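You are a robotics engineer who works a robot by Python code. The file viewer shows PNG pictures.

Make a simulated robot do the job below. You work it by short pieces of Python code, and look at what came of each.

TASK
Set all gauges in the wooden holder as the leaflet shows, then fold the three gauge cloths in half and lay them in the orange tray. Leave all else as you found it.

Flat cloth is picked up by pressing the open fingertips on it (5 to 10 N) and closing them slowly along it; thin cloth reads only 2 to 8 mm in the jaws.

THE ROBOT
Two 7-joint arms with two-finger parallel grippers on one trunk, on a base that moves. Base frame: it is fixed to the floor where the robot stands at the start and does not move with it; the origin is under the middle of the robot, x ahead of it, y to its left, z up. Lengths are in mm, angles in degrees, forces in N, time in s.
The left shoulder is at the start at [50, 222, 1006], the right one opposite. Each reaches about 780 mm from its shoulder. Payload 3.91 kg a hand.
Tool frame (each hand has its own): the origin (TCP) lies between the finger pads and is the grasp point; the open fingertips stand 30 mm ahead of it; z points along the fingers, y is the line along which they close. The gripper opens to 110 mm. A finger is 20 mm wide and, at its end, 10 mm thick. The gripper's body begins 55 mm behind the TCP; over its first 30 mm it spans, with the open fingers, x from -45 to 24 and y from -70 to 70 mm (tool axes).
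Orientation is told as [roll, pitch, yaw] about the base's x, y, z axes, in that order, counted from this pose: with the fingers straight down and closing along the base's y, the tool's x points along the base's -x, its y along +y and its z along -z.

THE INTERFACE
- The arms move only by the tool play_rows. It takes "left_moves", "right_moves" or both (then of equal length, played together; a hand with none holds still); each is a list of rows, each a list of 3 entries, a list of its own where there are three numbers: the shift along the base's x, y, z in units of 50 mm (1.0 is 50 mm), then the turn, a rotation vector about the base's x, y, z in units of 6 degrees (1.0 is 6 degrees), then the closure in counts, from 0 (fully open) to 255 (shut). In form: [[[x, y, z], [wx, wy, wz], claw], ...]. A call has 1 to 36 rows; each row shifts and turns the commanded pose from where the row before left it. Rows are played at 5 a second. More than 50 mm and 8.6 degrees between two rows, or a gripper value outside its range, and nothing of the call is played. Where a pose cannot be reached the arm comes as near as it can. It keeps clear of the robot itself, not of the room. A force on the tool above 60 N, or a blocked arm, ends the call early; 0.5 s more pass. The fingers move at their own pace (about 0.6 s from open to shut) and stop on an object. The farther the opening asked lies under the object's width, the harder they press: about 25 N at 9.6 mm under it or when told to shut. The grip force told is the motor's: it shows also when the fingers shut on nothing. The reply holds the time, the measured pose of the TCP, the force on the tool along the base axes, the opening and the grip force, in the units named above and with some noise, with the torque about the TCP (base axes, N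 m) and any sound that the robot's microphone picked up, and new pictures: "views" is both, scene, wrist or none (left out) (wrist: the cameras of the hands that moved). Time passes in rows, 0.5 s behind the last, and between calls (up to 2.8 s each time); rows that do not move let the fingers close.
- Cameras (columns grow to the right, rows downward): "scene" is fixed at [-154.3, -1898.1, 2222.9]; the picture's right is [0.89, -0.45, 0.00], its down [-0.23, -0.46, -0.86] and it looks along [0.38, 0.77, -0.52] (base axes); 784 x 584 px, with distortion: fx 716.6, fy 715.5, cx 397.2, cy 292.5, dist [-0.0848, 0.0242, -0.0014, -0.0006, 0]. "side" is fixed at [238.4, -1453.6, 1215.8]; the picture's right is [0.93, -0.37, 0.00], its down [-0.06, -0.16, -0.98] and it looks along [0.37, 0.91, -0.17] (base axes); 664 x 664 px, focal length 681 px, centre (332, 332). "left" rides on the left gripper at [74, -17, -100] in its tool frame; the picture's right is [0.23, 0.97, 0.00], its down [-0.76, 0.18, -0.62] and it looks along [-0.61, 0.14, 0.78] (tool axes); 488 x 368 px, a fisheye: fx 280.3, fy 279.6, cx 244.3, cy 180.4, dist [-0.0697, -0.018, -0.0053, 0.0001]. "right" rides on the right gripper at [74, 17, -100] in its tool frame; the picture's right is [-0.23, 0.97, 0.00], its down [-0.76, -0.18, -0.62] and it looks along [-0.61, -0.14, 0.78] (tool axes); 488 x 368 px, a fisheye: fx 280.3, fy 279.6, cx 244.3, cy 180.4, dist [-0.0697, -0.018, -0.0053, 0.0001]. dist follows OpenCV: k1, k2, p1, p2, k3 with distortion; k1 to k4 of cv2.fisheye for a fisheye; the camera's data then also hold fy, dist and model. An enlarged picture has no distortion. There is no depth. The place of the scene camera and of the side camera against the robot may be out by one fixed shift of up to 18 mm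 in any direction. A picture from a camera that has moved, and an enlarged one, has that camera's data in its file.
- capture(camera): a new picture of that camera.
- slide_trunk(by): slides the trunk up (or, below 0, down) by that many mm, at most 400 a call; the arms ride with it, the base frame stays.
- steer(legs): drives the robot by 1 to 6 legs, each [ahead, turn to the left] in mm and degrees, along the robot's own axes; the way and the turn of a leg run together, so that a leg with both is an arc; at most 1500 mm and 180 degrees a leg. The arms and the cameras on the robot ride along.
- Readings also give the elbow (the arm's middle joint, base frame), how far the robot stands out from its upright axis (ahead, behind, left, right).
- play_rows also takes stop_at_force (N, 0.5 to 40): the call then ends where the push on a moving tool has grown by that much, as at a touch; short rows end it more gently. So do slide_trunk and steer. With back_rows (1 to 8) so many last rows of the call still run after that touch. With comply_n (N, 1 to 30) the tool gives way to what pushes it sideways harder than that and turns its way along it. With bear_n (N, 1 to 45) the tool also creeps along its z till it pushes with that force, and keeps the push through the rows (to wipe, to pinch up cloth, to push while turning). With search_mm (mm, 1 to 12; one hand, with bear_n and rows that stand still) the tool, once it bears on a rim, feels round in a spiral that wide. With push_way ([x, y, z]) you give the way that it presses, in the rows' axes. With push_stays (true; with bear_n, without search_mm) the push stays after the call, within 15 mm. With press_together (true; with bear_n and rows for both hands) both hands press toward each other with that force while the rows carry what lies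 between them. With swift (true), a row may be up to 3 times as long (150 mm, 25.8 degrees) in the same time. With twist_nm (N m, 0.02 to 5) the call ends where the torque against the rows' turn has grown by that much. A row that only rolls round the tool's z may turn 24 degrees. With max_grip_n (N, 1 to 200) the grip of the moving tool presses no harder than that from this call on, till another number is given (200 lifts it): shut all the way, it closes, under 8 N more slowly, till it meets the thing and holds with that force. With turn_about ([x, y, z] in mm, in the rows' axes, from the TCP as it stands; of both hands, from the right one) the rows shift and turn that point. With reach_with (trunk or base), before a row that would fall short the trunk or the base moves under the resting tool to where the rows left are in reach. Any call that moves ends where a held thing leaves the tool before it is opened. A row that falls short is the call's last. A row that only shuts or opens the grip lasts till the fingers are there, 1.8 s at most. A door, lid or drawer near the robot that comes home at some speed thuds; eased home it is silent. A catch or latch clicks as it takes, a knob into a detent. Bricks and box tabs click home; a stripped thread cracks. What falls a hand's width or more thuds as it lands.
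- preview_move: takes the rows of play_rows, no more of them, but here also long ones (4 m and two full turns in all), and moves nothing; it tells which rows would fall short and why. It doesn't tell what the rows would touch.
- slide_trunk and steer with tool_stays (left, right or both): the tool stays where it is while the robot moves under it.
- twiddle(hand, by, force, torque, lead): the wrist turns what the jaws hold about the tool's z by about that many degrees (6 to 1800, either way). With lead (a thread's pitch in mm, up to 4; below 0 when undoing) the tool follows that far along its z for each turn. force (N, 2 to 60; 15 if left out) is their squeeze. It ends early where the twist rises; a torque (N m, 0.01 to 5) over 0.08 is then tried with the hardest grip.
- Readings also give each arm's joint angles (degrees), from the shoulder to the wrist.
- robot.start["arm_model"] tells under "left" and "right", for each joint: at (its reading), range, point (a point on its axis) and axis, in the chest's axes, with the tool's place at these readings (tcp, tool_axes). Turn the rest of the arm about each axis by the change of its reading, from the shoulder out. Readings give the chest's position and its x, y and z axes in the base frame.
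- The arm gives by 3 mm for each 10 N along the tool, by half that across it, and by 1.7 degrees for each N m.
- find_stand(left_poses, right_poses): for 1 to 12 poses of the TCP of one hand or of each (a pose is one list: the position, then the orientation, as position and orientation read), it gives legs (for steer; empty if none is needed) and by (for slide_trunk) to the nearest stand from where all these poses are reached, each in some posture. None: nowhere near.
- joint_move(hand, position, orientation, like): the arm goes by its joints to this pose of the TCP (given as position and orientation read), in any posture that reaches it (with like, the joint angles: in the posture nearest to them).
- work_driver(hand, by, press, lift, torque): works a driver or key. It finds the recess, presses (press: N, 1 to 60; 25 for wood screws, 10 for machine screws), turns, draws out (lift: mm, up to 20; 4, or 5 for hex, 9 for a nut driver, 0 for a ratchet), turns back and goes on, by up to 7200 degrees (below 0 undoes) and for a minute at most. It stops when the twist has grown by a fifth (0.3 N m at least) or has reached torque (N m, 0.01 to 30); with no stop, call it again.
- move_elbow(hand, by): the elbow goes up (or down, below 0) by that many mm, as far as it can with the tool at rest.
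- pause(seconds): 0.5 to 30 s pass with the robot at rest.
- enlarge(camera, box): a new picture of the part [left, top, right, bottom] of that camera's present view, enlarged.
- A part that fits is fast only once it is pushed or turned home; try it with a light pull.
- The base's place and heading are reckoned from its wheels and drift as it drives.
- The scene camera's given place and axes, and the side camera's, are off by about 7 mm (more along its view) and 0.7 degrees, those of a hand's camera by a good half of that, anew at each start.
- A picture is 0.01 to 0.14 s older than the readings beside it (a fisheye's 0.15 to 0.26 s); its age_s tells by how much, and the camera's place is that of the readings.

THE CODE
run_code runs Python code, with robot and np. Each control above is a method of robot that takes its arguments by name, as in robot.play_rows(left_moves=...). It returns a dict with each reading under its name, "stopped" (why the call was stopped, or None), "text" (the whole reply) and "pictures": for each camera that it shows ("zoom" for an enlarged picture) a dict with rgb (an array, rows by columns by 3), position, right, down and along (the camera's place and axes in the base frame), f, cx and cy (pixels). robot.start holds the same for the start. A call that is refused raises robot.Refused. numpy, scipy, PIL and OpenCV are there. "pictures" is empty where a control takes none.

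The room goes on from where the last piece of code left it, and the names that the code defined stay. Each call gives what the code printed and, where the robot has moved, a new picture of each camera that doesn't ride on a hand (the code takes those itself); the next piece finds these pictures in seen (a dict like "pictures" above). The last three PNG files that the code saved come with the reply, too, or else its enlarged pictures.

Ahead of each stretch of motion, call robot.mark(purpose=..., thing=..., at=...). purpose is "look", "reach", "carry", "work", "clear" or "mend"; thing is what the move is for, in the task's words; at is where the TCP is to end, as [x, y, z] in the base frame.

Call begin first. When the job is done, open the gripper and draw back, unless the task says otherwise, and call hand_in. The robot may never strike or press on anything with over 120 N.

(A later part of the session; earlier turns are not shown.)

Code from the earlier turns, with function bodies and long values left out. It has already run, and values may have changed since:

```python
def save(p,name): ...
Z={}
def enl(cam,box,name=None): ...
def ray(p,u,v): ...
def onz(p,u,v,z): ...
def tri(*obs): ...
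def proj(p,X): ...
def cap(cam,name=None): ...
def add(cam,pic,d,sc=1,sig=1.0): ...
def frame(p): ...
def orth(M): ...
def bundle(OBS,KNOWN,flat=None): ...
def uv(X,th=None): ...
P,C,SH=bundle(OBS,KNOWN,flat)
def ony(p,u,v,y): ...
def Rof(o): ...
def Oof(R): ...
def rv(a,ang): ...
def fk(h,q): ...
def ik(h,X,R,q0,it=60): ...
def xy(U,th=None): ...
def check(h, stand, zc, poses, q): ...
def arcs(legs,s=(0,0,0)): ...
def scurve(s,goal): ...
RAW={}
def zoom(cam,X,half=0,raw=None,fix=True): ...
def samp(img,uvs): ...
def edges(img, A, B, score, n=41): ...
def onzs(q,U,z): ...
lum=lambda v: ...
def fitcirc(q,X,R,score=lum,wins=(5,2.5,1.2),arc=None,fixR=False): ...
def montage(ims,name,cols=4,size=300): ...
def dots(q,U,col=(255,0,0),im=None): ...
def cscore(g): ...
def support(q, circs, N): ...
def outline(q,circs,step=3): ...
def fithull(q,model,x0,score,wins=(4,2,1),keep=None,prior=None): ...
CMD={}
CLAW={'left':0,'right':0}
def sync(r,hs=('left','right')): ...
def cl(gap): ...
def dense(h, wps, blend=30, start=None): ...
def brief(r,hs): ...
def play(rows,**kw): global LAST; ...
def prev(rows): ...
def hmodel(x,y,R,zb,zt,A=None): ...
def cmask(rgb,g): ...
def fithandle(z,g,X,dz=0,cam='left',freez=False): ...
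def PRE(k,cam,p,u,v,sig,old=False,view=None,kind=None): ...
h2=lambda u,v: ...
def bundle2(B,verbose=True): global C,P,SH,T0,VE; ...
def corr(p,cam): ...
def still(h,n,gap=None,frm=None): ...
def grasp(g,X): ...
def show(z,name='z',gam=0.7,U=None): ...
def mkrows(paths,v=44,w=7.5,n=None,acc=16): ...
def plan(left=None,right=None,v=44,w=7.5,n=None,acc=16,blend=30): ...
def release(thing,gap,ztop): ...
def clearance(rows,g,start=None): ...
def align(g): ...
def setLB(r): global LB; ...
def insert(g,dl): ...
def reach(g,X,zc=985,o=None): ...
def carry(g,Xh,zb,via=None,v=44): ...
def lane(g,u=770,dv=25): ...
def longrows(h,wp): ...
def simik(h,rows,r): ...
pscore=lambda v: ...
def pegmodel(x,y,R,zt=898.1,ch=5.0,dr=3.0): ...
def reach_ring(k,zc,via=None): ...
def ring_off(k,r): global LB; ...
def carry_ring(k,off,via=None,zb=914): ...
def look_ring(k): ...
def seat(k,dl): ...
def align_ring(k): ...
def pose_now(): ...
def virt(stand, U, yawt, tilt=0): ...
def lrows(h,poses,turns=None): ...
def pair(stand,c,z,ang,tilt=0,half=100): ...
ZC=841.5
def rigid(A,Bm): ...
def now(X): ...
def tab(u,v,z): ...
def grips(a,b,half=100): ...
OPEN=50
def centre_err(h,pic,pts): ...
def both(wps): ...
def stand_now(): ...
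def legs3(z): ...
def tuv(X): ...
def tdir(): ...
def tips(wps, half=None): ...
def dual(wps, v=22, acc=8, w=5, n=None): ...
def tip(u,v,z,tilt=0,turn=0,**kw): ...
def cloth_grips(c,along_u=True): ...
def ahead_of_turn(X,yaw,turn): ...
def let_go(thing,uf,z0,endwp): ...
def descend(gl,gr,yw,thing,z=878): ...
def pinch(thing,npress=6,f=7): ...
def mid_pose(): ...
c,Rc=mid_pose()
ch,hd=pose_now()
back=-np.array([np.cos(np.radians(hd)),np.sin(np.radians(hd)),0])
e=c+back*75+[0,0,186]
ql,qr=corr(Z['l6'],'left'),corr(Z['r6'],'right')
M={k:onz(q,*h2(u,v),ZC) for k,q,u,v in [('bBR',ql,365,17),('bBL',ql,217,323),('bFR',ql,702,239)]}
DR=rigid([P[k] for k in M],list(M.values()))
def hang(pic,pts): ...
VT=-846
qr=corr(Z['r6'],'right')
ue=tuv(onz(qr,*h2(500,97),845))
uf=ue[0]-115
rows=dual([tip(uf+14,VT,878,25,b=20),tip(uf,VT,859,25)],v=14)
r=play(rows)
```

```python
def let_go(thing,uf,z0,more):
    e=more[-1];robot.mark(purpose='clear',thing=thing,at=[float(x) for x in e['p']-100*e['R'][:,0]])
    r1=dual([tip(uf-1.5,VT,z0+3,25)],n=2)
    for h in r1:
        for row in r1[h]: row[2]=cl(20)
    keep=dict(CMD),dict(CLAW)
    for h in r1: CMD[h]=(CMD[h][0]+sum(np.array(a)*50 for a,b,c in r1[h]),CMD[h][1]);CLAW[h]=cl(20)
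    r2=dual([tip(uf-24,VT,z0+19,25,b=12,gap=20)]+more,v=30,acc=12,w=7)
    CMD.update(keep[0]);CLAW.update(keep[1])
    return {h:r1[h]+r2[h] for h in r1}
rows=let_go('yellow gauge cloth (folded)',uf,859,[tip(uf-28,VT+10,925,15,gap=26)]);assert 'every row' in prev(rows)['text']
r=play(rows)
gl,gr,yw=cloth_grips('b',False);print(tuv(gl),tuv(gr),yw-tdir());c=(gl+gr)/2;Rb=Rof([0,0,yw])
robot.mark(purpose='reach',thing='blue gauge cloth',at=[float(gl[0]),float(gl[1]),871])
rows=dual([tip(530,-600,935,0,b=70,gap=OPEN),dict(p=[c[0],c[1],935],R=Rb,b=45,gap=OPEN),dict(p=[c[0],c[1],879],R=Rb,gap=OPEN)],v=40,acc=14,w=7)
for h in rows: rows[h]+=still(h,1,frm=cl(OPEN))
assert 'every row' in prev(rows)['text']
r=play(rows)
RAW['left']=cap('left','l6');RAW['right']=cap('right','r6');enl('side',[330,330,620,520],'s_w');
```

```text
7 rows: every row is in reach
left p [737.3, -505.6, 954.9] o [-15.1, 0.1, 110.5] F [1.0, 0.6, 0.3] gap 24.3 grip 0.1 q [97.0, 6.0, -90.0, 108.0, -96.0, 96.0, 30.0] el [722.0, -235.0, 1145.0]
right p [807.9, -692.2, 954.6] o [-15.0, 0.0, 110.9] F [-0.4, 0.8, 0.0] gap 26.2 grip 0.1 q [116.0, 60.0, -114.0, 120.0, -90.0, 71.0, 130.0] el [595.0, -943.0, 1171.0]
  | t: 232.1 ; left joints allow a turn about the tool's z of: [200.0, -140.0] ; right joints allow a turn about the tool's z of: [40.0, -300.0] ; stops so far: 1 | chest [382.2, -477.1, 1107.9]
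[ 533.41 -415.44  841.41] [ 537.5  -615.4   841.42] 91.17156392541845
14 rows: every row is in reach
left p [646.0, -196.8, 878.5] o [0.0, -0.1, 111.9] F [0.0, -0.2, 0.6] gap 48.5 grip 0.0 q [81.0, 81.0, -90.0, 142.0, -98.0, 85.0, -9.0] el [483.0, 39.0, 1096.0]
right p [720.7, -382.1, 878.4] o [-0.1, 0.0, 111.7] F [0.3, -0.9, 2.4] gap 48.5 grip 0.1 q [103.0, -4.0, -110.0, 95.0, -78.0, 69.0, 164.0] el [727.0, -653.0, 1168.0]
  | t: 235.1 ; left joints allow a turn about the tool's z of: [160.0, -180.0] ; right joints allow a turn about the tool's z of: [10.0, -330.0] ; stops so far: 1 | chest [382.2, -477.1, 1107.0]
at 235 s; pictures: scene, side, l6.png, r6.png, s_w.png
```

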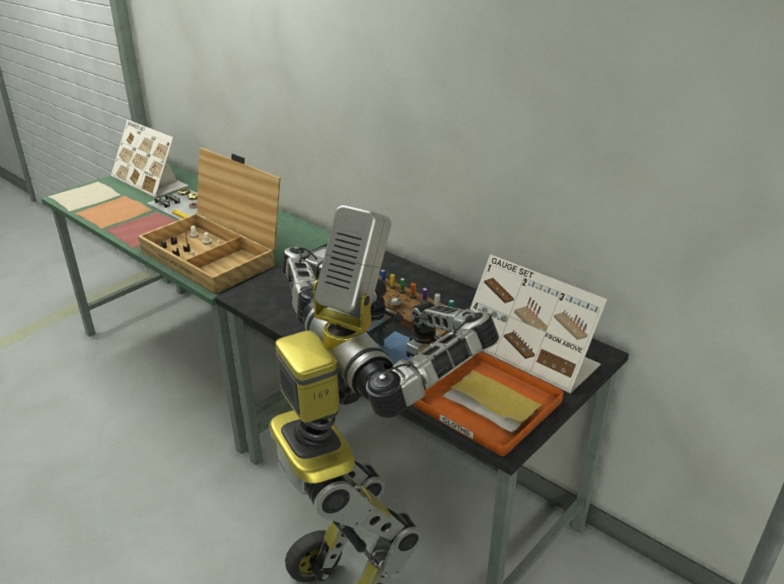

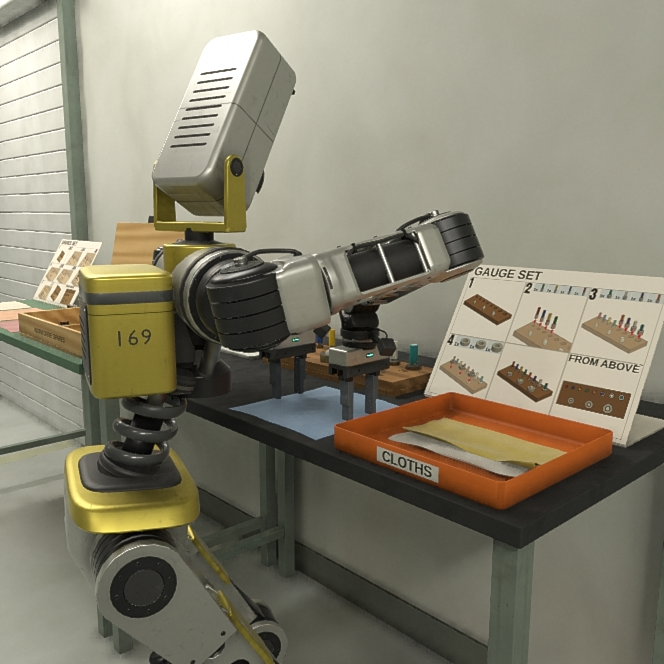

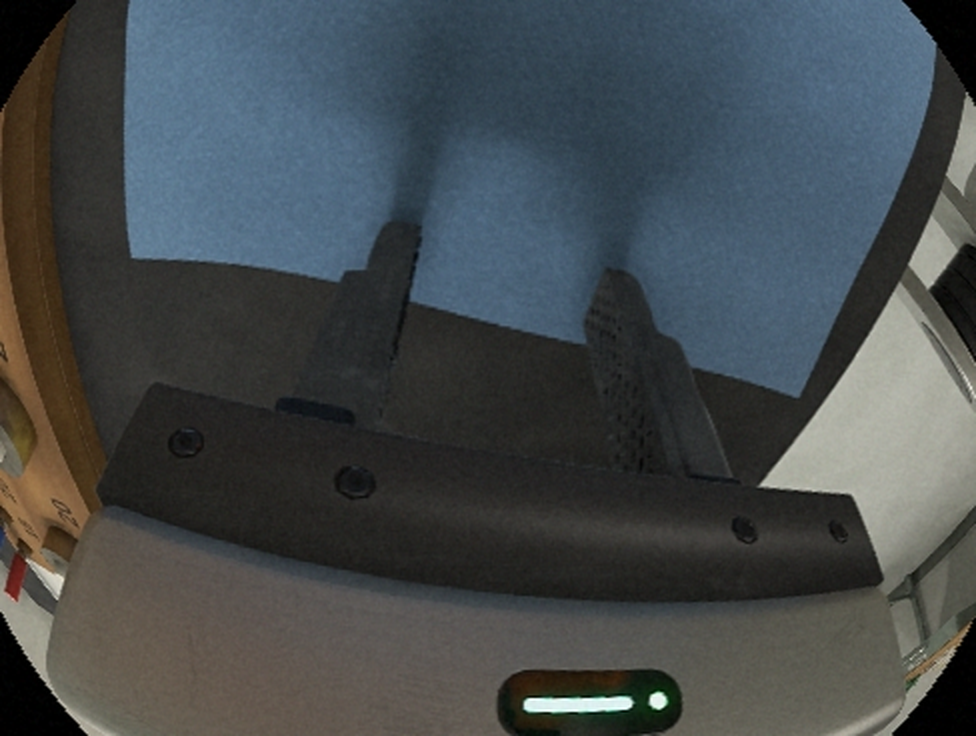

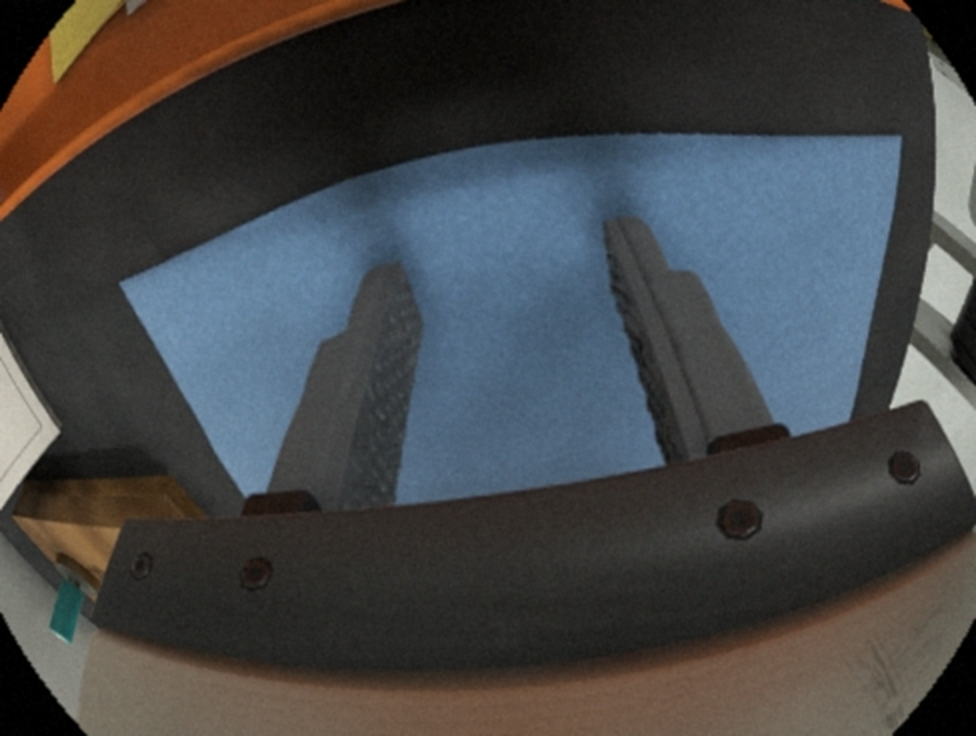

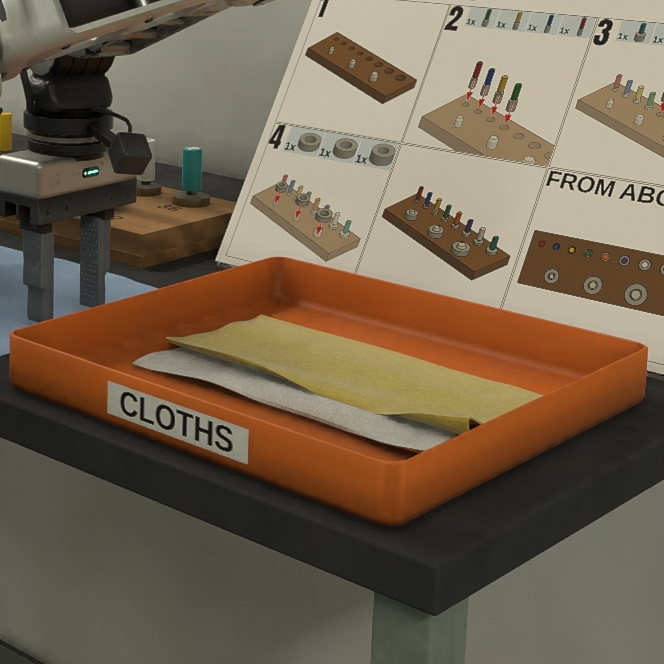

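```python
enl('scene',[435,355,555,445],'c_w');enl('side',[460,425,570,490],'s_w')
dL=centre_err('left','l6',[(131,258),(800,398)]);dR=centre_err('right','r6',[(120,283),(902,136)]);print(dL,dR)
```

```text
left [[-21.1, -123.8, 37.0], [-24.7, 124.5, 37.0]]
right [[26.2, -122.4, 37.1], [24.1, 124.7, 36.7]]
[-0.3  -0.12  0.  ] [-1.04 -0.41 -0.  ]
at 235 s; pictures: c_w.png, s_w.png
```

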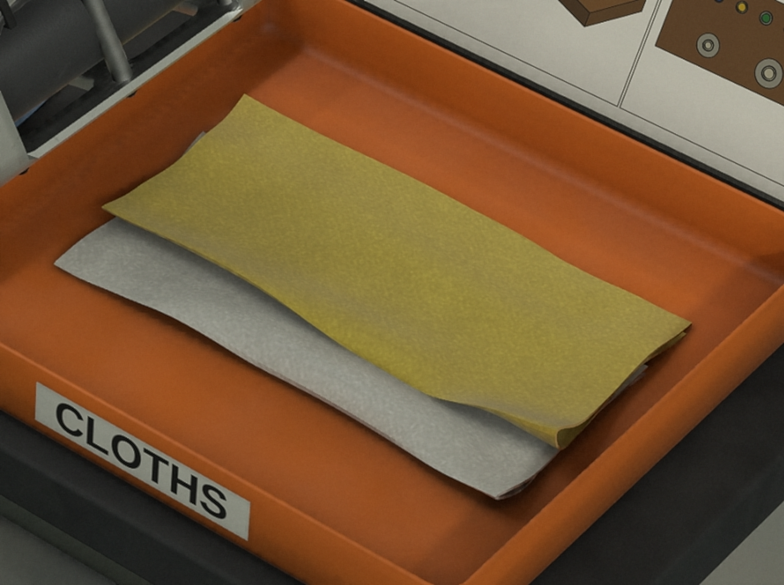

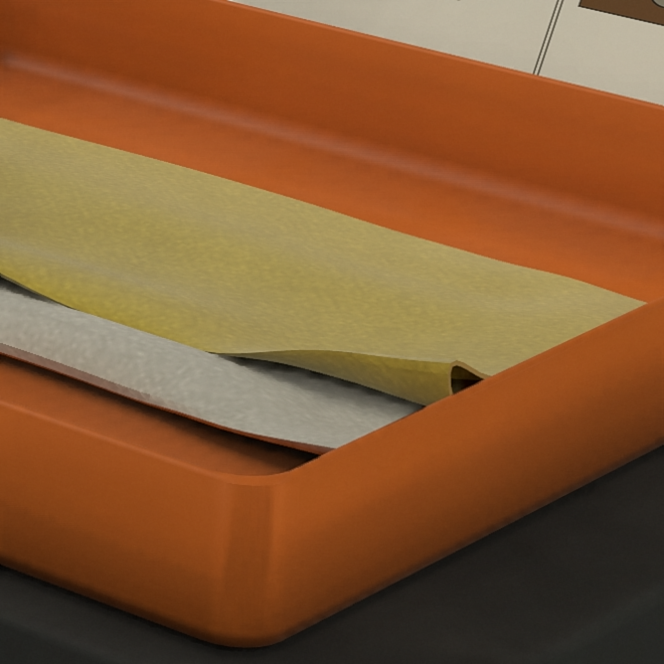

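```python
r=pinch('blue gauge cloth')
RAW['left']=cap('left','l6');RAW['right']=cap('right','r6');
c,Rc=mid_pose()
rows=dual([dict(p=tab(*(tuv(c)+[8,-8,165])),b=40),tip(600,VT,1012,22,b=22),tip(606,VT,966,25,b=8),tip(568,VT,960,25,b=12),tip(545,VT,938,25),tip(468,VT,857,25)]);prev(rows);
```

```text
left p [646.6, -197.8, 871.9] o [-0.4, -0.1, 111.7] F [2.2, -0.3, 3.9] gap 2.5 grip 24.9 q [79.0, 81.0, -91.0, 142.0, -100.0, 84.0, -9.0] el [484.0, 39.0, 1094.0]
right p [719.6, -382.5, 871.3] o [-0.1, 0.0, 111.8] F [-1.9, -0.4, 8.6] gap 6.1 grip 3.4 q [103.0, -4.0, -110.0, 95.0, -79.0, 68.0, 164.0] el [727.0, -652.0, 1164.0]
  | t: 244.4 ; left joints allow a turn about the tool's z of: [160.0, -180.0] ; right joints allow a turn about the tool's z of: [10.0, -330.0] ; stops so far: 1 | chest [381.7, -477.3, 1107.0]
Traceback (most recent call last):
  File "code77", line 4, in <module>
    rows=dual([dict(p=tab(*(tuv(c)+[8,-8,165])),b=40),tip(600,VT,1012,22,b=22),tip(606,VT,966,25,b=8),tip(568,VT,960,25,b=12),tip(545,VT,938,25),tip(468,VT,857,25)]);prev(rows);
                                                                                                                                                                      ~~~~^^^^^^
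  File "code14", line 89, in prev
    r=robot.preview_move(**{h+'_moves':m for h,m in rows.items()});print(len(list(rows.values())[0]),'rows:',r['text']);return r
Refused: the rows must be a list of 1 to 36 entries
at 244 s; pictures: scene, side, l6.png, r6.png
```

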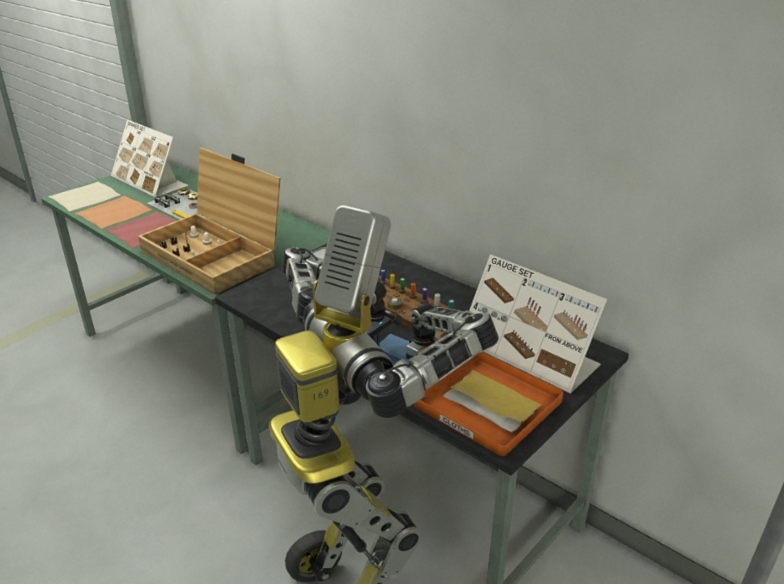

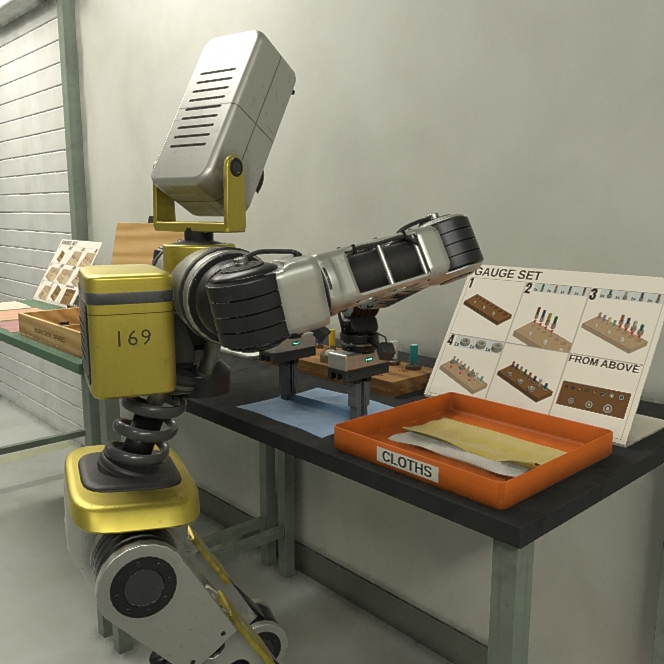

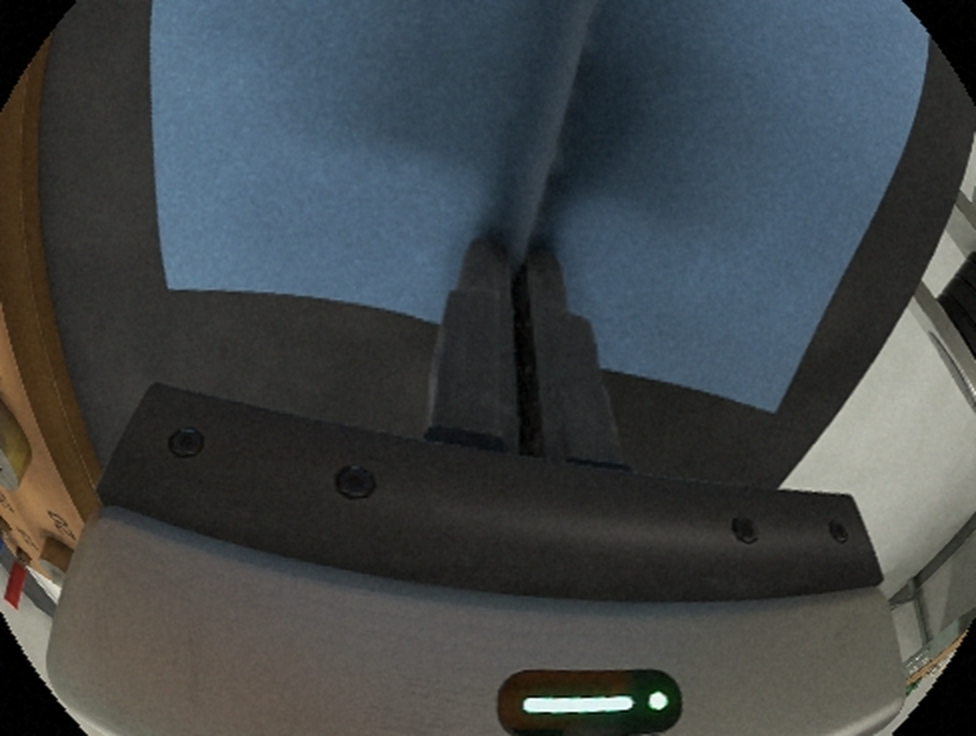

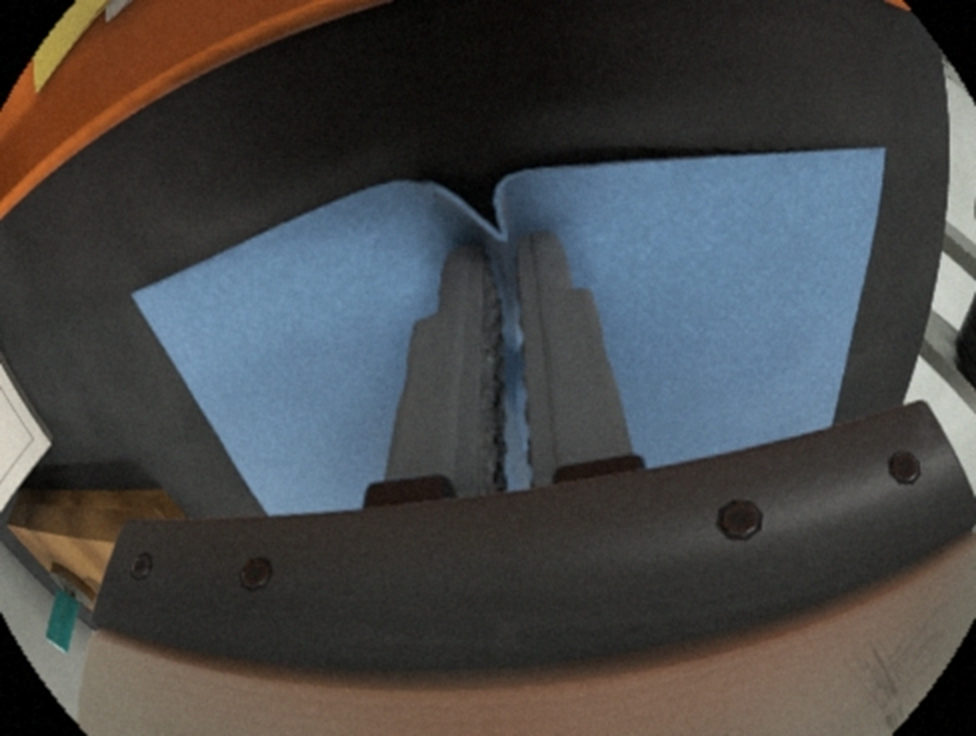

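```python
p=CMD['right'][0];robot.mark(purpose='mend',thing='blue gauge cloth',at=[float(p[0]),float(p[1]),float(p[2]+.5)])
r=play({'right':[[[0,0,2/50],[0,0,0],255.],[[0,0,0],[0,0,0],255.]]});brief(r,['left'])
```

```text
right p [720.1, -382.2, 871.6] o [0.0, 0.0, 111.8] F [-1.9, -0.6, 2.0] gap 2.5 grip 24.7 q [102.0, -4.0, -110.0, 95.0, -78.0, 68.0, 164.0] el [727.0, -652.0, 1164.0]
  | t: 245.2 ; right joints allow a turn about the tool's z of: [10.0, -330.0] ; stops so far: 1 | chest [381.9, -477.3, 1107.0]
left p [646.7, -197.7, 871.9] o [-0.4, -0.1, 111.7] F [1.9, -0.4, 5.0] gap 2.5 grip 24.6 q [79.0, 81.0, -91.0, 142.0, -100.0, 84.0, -9.0] el [484.0, 39.0, 1094.0]
  | t: 245.2 ; right joints allow a turn about the tool's z of: [10.0, -330.0] ; stops so far: 1 | chest [381.9, -477.3, 1107.0]
at 245 s; pictures: scene, side
```

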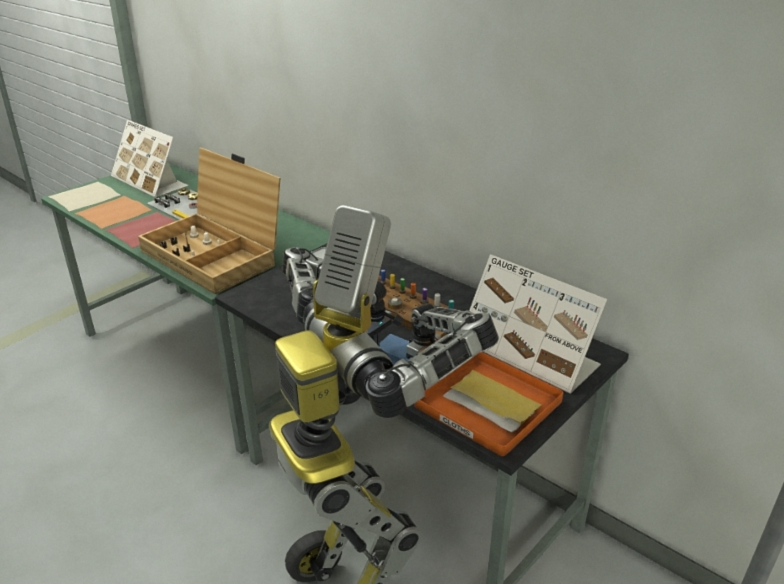

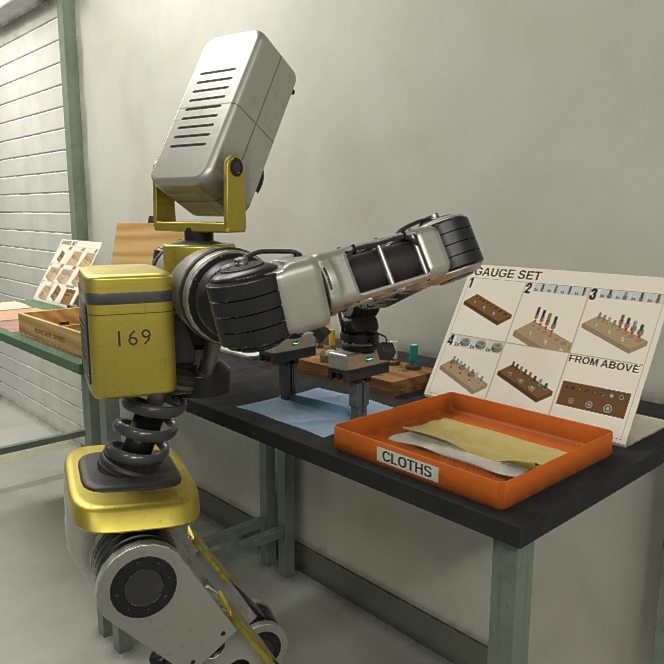

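```python
sync(r);c,Rc=mid_pose();e=tab(*(tuv(c)+[14,-30,172]))
robot.mark(purpose='work',thing='blue gauge cloth (fold in half)',at=[float(x) for x in e-100*Rc[:,0]])
rows=dual([dict(p=tab(*(tuv(c)+[6,-3,150])),b=30),dict(p=e,R=Rc)]);assert 'every row' in prev(rows)['text']
r=play(rows);assert not r['stopped']
RAW['right']=cap('right','r6');enl('side',[200,230,520,480],'s_w');
seq=[tip(600,VT,1014,22),tip(606,VT,966,25),tip(568,VT,960,25),tip(468,VT,857,25),tip(444,VT,876,25),tip(440,VT,930,15)]
prev({h:lrows(h,[(s['p']+sg*99.5*s['R'][:,0],s['R']) for s in seq]) for h,sg in(('left',-1),('right',1))});
```

```text
11 rows: every row is in reach
left p [670.2, -220.2, 1041.8] o [-0.1, -0.1, 111.8] F [0.4, -0.9, -0.6] gap 2.5 grip 24.6 q [102.0, 69.0, -73.0, 132.0, -68.0, 108.0, -3.0] el [541.0, 20.0, 1138.0]
right p [743.8, -405.3, 1042.7] o [-0.1, 0.0, 111.8] F [-0.9, 2.3, -0.7] gap 2.5 grip 25.2 q [117.0, 4.0, -96.0, 90.0, -63.0, 87.0, 154.0] el [705.0, -692.0, 1240.0]
  | t: 247.9 ; left joints allow a turn about the tool's z of: [170.0, -170.0] ; right joints allow a turn about the tool's z of: [60.0, -330.0] ; stops so far: 1 | chest [382.1, -477.0, 1106.7]
6 rows: every row is in reach
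at 249 s; pictures: scene, side, r6.png, s_w.png
```

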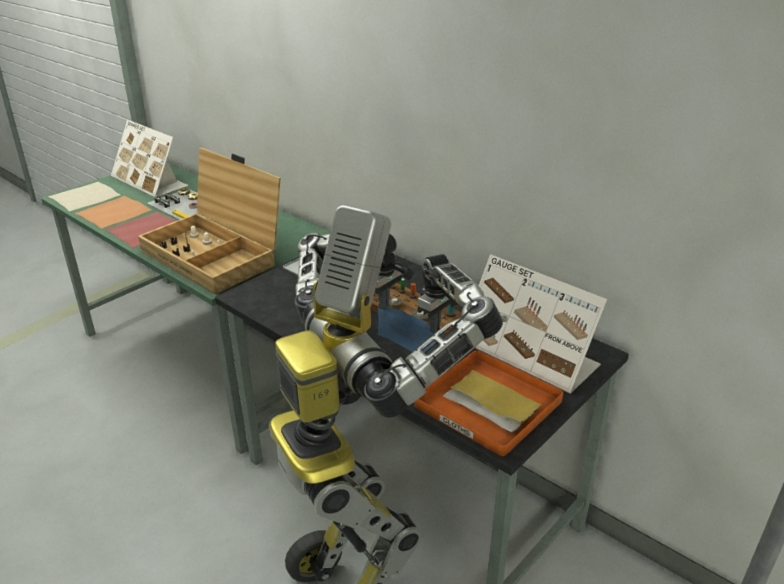

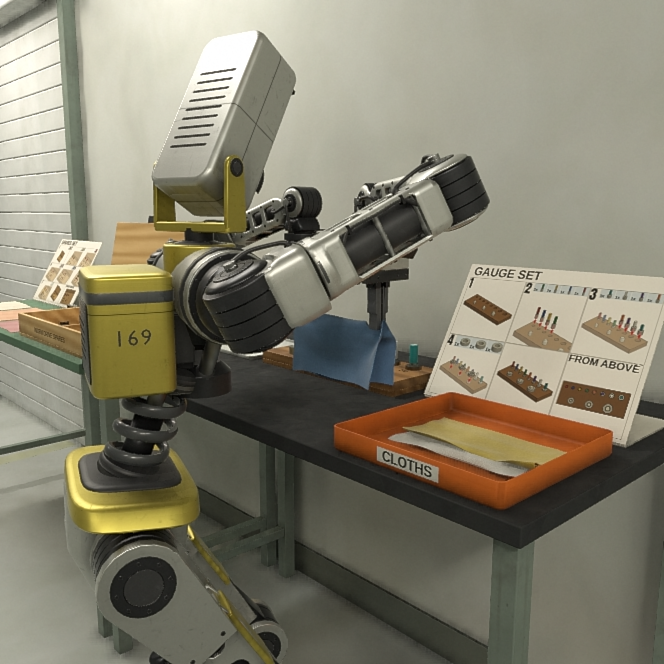

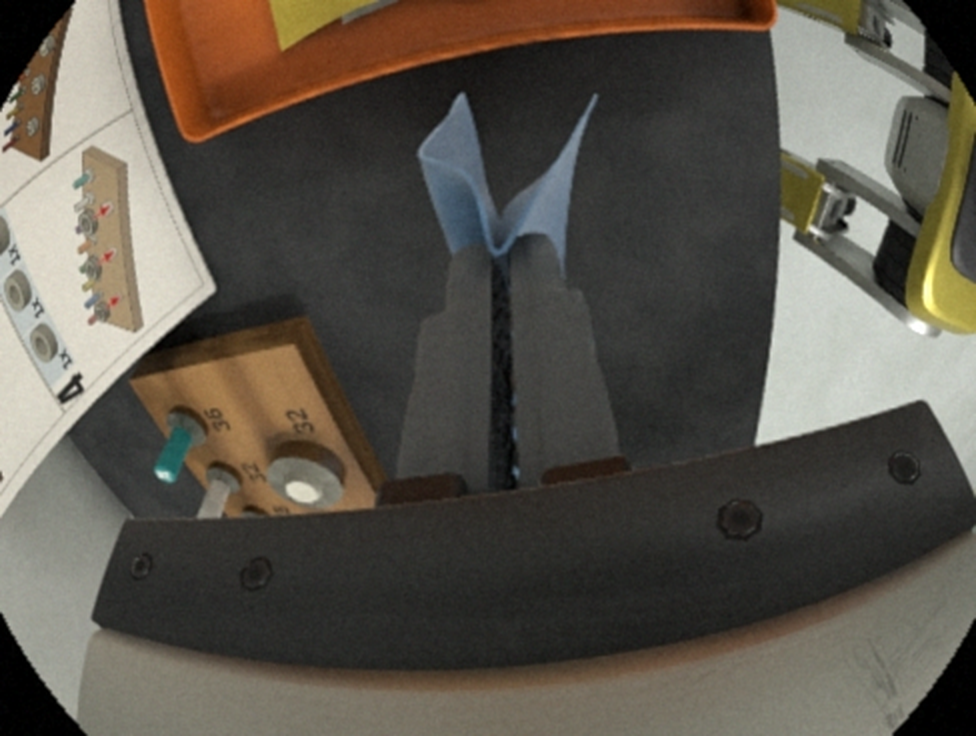

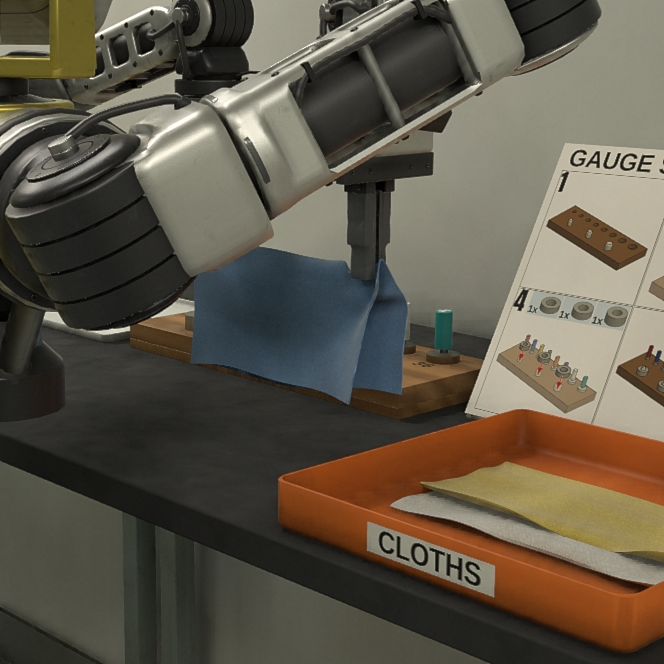

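```python
robot.mark(purpose='carry',thing='blue gauge cloth (folded)',at=[float(x) for x in tips([dict(t=(468,VT,857),tilt=25)])['left'][0]['p']])
rows=dual([tip(618,VT,1014,22,b=26),tip(622,VT,963,25,b=8),tip(600,VT,957,25,b=8),tip(566,VT,956,25,b=12),tip(544,VT,936,25)],v=26);assert 'every row' in prev(rows)['text']
r=play(rows)
RAW['right']=cap('right','r6');enl('side',[330,250,620,520],'s_w');show(enl('right',[170,20,320,170]),'z')
```

```text
23 rows: every row is in reach
left p [760.8, -507.1, 960.5] o [-24.4, -0.1, 110.7] F [1.0, 0.2, 0.7] gap 2.5 grip 24.8 q [101.0, 3.0, -94.0, 106.0, -101.0, 96.0, 31.0] el [719.0, -250.0, 1162.0]
right p [830.9, -693.4, 962.2] o [-24.8, 0.2, 110.9] F [0.1, 1.0, 2.2] gap 2.5 grip 25.1 q [109.0, 64.0, -106.0, 122.0, -98.0, 67.0, 130.0] el [586.0, -954.0, 1149.0]
  | t: 254.0 ; left joints allow a turn about the tool's z of: [200.0, -140.0] ; right joints allow a turn about the tool's z of: [40.0, -300.0] ; stops so far: 1 | chest [382.2, -477.0, 1106.2]
at 254 s; pictures: scene, side, r6.png, s_w.png, z.png
```

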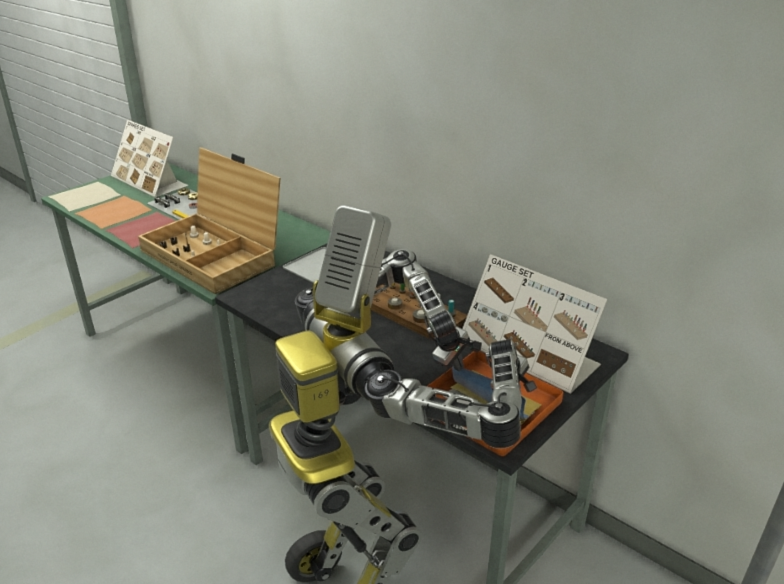

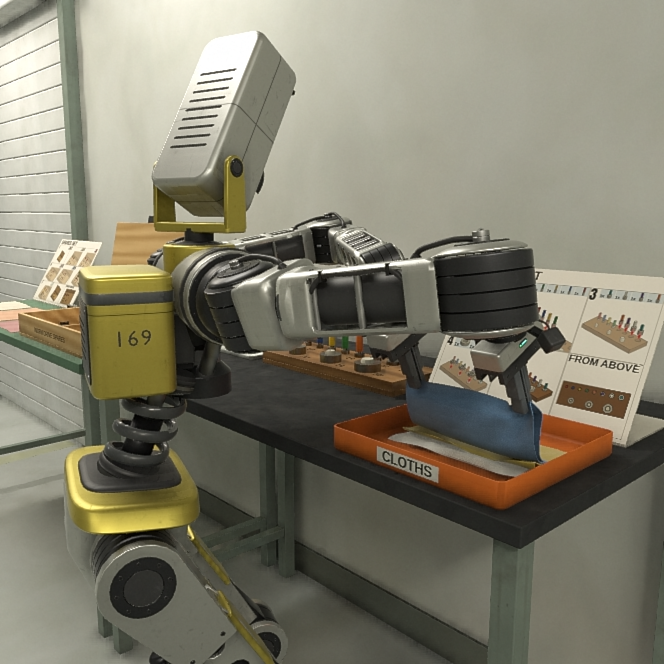

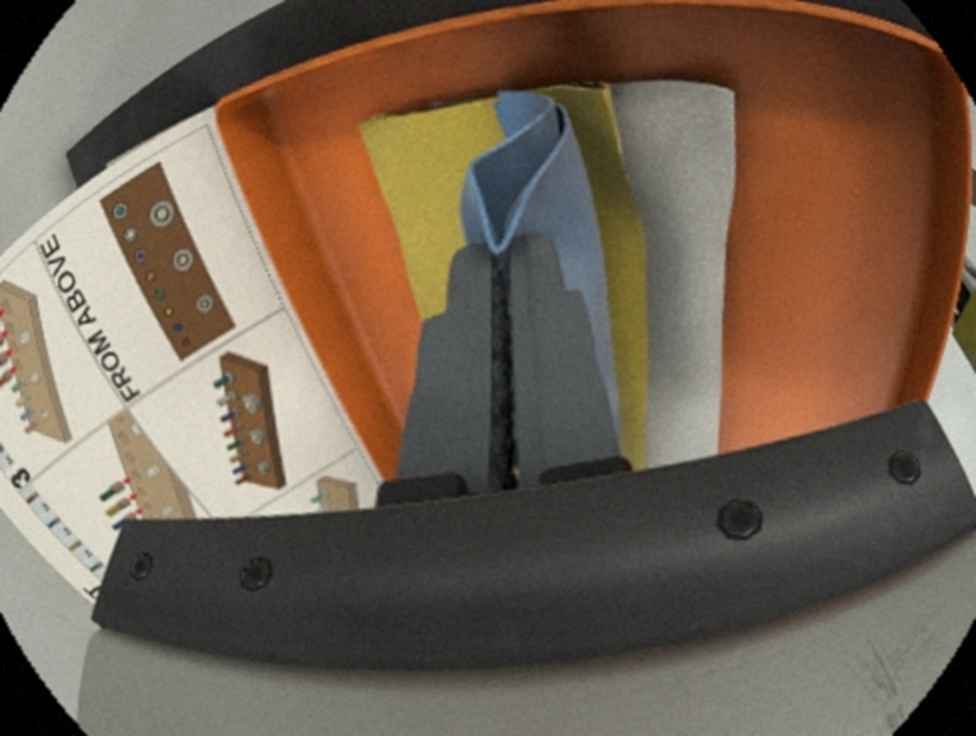

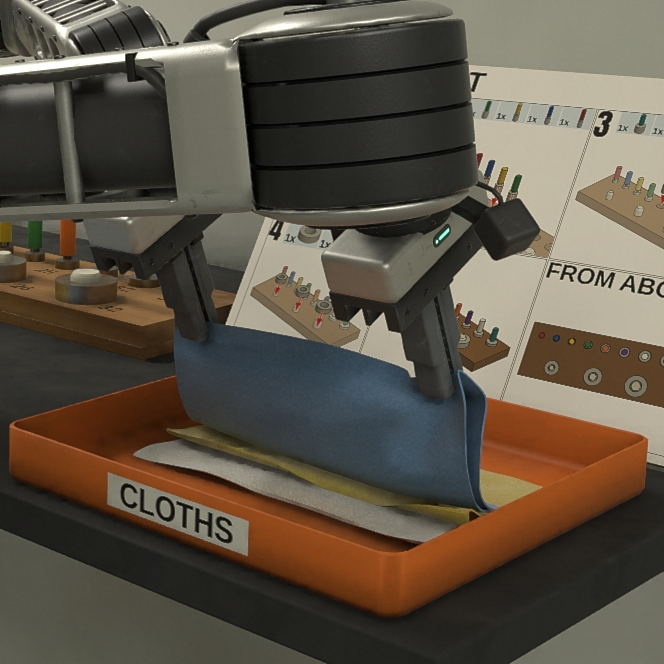

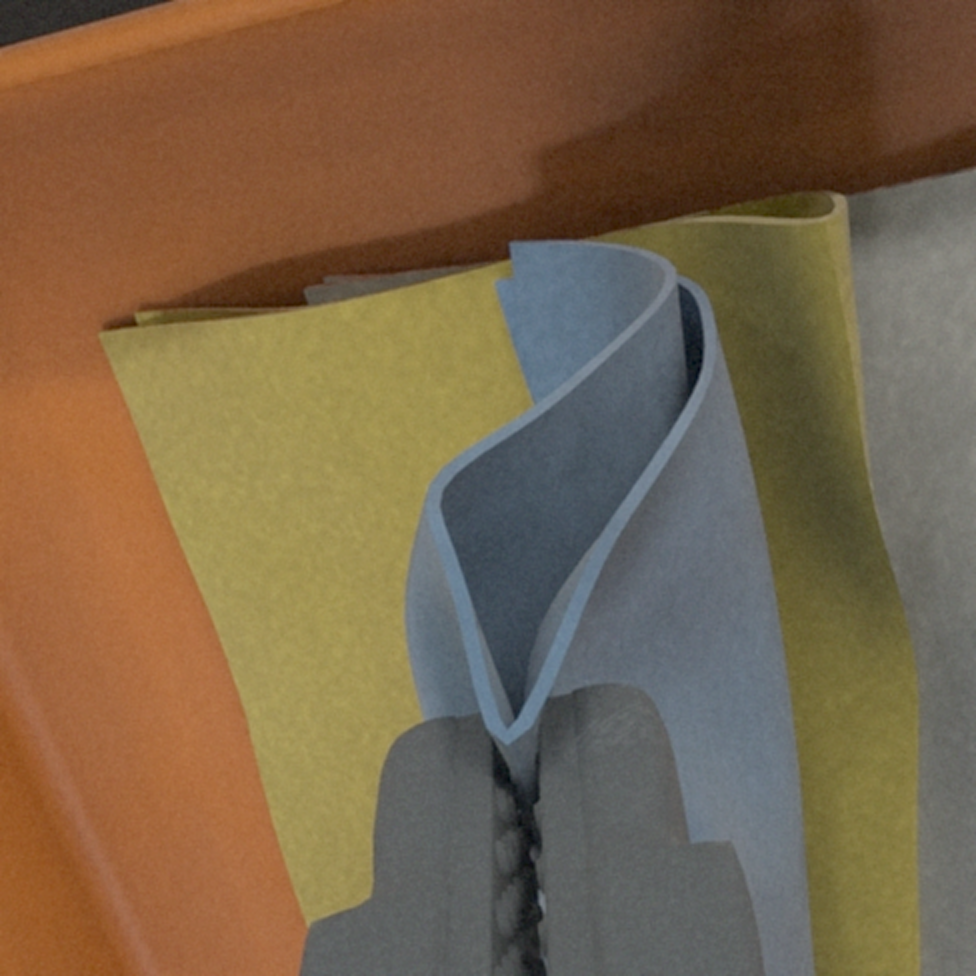

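```python
qr=corr(Z['r6'],'right');ue=tuv(onz(qr,*h2(498,95),852));print(ue)
uf=max(ue[0]-110,466)
rows=dual([tip(uf+16,VT,884,25,b=20),tip(uf,VT,860,25)],v=14);assert 'every row' in prev(rows)['text']
r=play(rows)
RAW['right']=cap('right','r6');enl('side',[330,280,620,520],'s_w');show(enl('right',[100,10,330,190]),'z')
```

```text
[ 578.84 -972.96  852.  ]
9 rows: every row is in reach
left p [690.1, -533.5, 884.5] o [-24.4, -0.1, 110.8] F [1.4, 0.5, 0.4] gap 2.5 grip 24.8 q [94.0, -7.0, -102.0, 111.0, -108.0, 95.0, 48.0] el [721.0, -300.0, 1120.9]
right p [760.3, -719.8, 886.4] o [-24.8, 0.2, 111.0] F [0.7, 2.6, 2.0] gap 2.5 grip 25.4 q [101.0, 78.0, -114.0, 136.0, -115.0, 61.0, 135.0] el [527.0, -982.0, 1115.0]
  | t: 256.3 ; left joints allow a turn about the tool's z of: [220.0, -130.0] ; right joints allow a turn about the tool's z of: [30.0, -310.0] ; stops so far: 1 | chest [382.2, -477.0, 1106.5]
at 256 s; pictures: scene, side, r6.png, s_w.png, z.png
```

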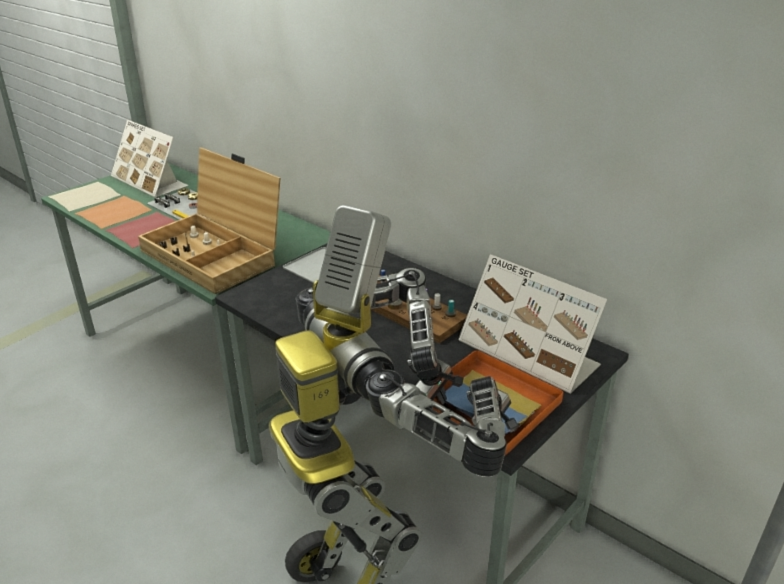

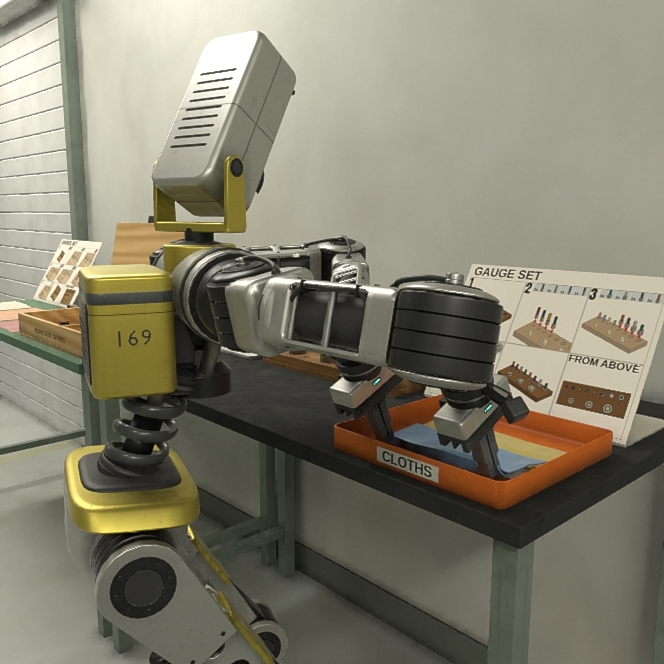

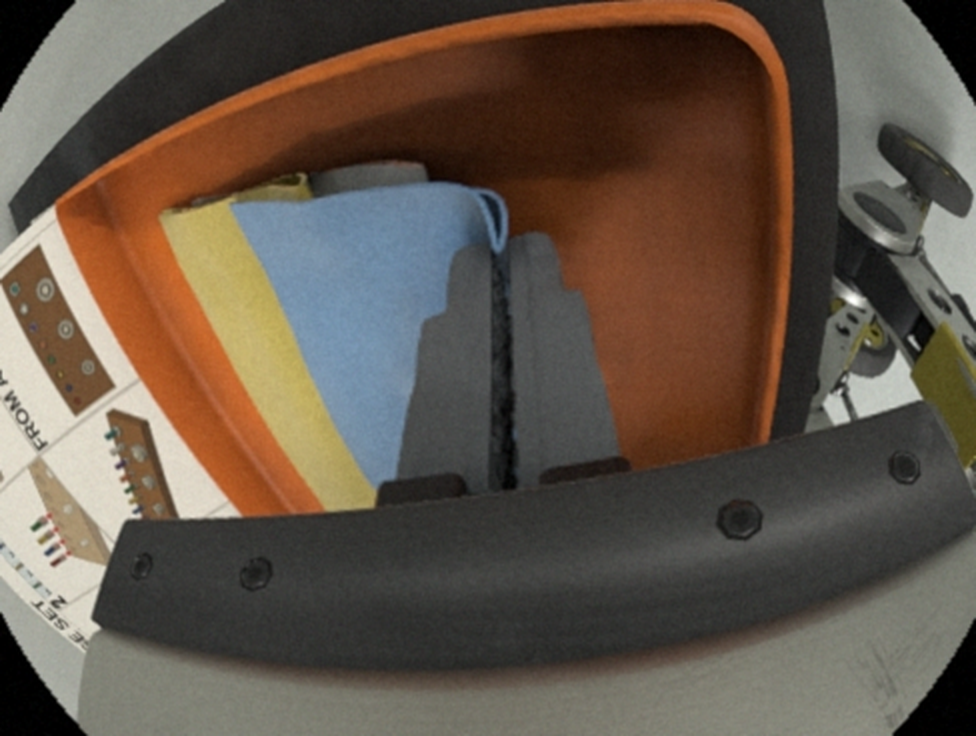

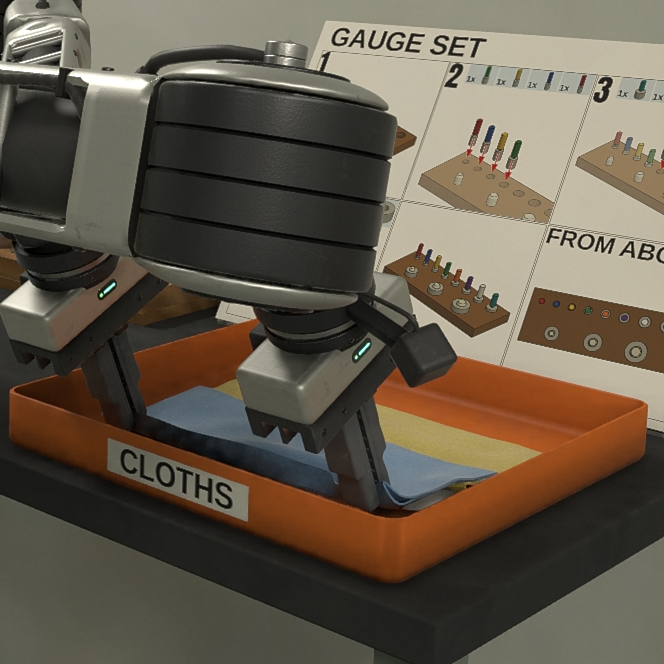

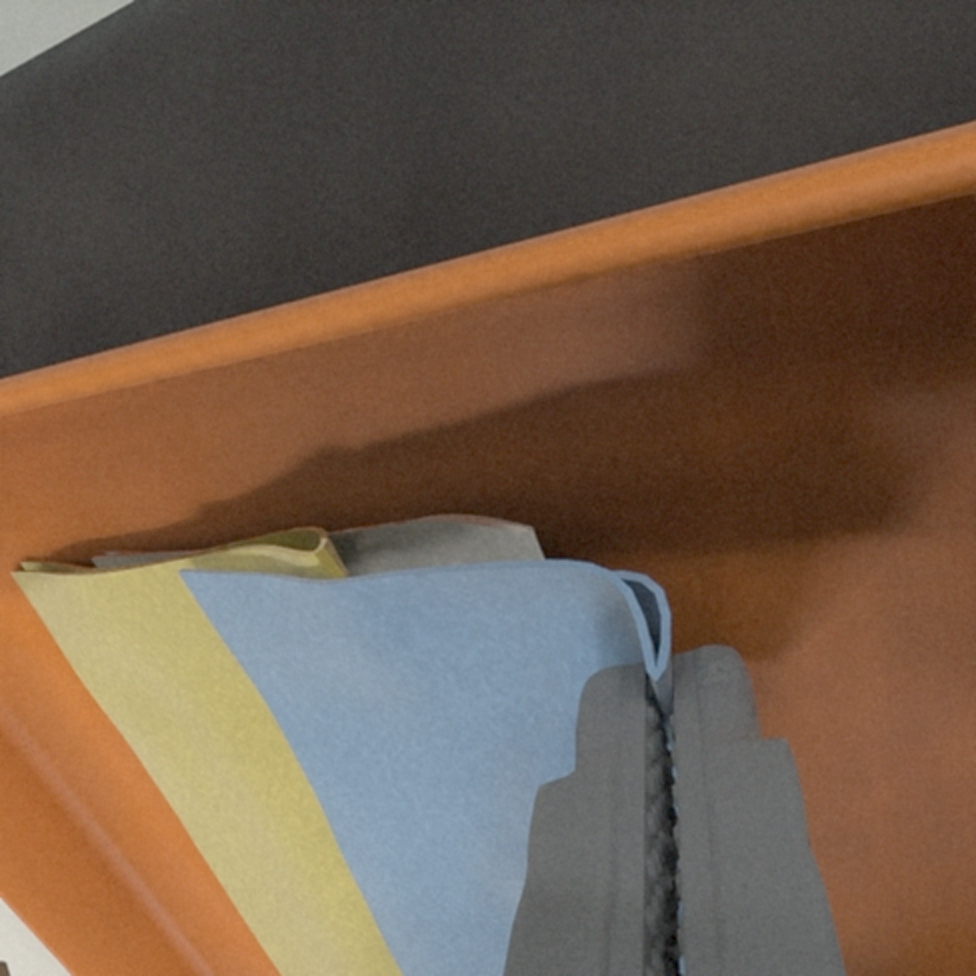

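```python
rows=let_go('blue gauge cloth (folded)',uf,860,[tip(uf-24,VT,930,17,b=40,gap=22),tip(505,-770,1070,0,gap=110)]);assert 'every row' in prev(rows)['text']
for h in rows: rows[h][-1][2]=0.
r=play(rows)
r=robot.pause(seconds=1);LAST=r;brief(r,['left','right'])
RAW['right']=cap('right','r6');enl('side',[330,370,620,520],'s_w');enl('scene',[405,340,575,467],'c_w');
```

```text
13 rows: every row is in reach
left p [709.7, -444.5, 1097.2] o [0.5, 0.0, 110.5] F [0.8, -0.5, -0.3] gap 109.8 grip 0.0 q [112.0, 20.0, -79.0, 105.0, -64.0, 102.0, 19.0] el [687.0, -164.0, 1220.0]
right p [779.0, -631.0, 1099.5] o [-0.1, 0.0, 110.9] F [0.4, -0.1, -0.2] gap 110.0 grip 0.0 q [124.0, 42.0, -98.0, 104.0, -62.0, 99.0, 133.0] el [638.0, -878.0, 1236.0]
  | t: 259.4 ; left joints allow a turn about the tool's z of: [190.0, -200.0] ; right joints allow a turn about the tool's z of: [40.0, -310.0] ; stops so far: 1 | chest [382.1, -477.1, 1106.9]
left p [709.6, -444.9, 1096.8] o [0.4, 0.0, 110.5] F [0.8, -0.5, -0.4] gap 109.8 grip 0.1 q [112.0, 20.0, -79.0, 105.0, -64.0, 102.0, 20.0] el [688.0, -165.0, 1220.0]
right p [779.1, -631.2, 1099.1] o [-0.2, 0.0, 110.9] F [0.3, 0.0, -0.2] gap 110.0 grip 0.0 q [124.0, 42.0, -98.0, 104.0, -62.0, 99.0, 133.0] el [638.0, -878.0, 1236.0]
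  | t: 260.4 ; stops so far: 1 | chest [382.2, -477.1, 1106.9]
at 260 s; pictures: scene, side, r6.png, s_w.png, c_w.png
```

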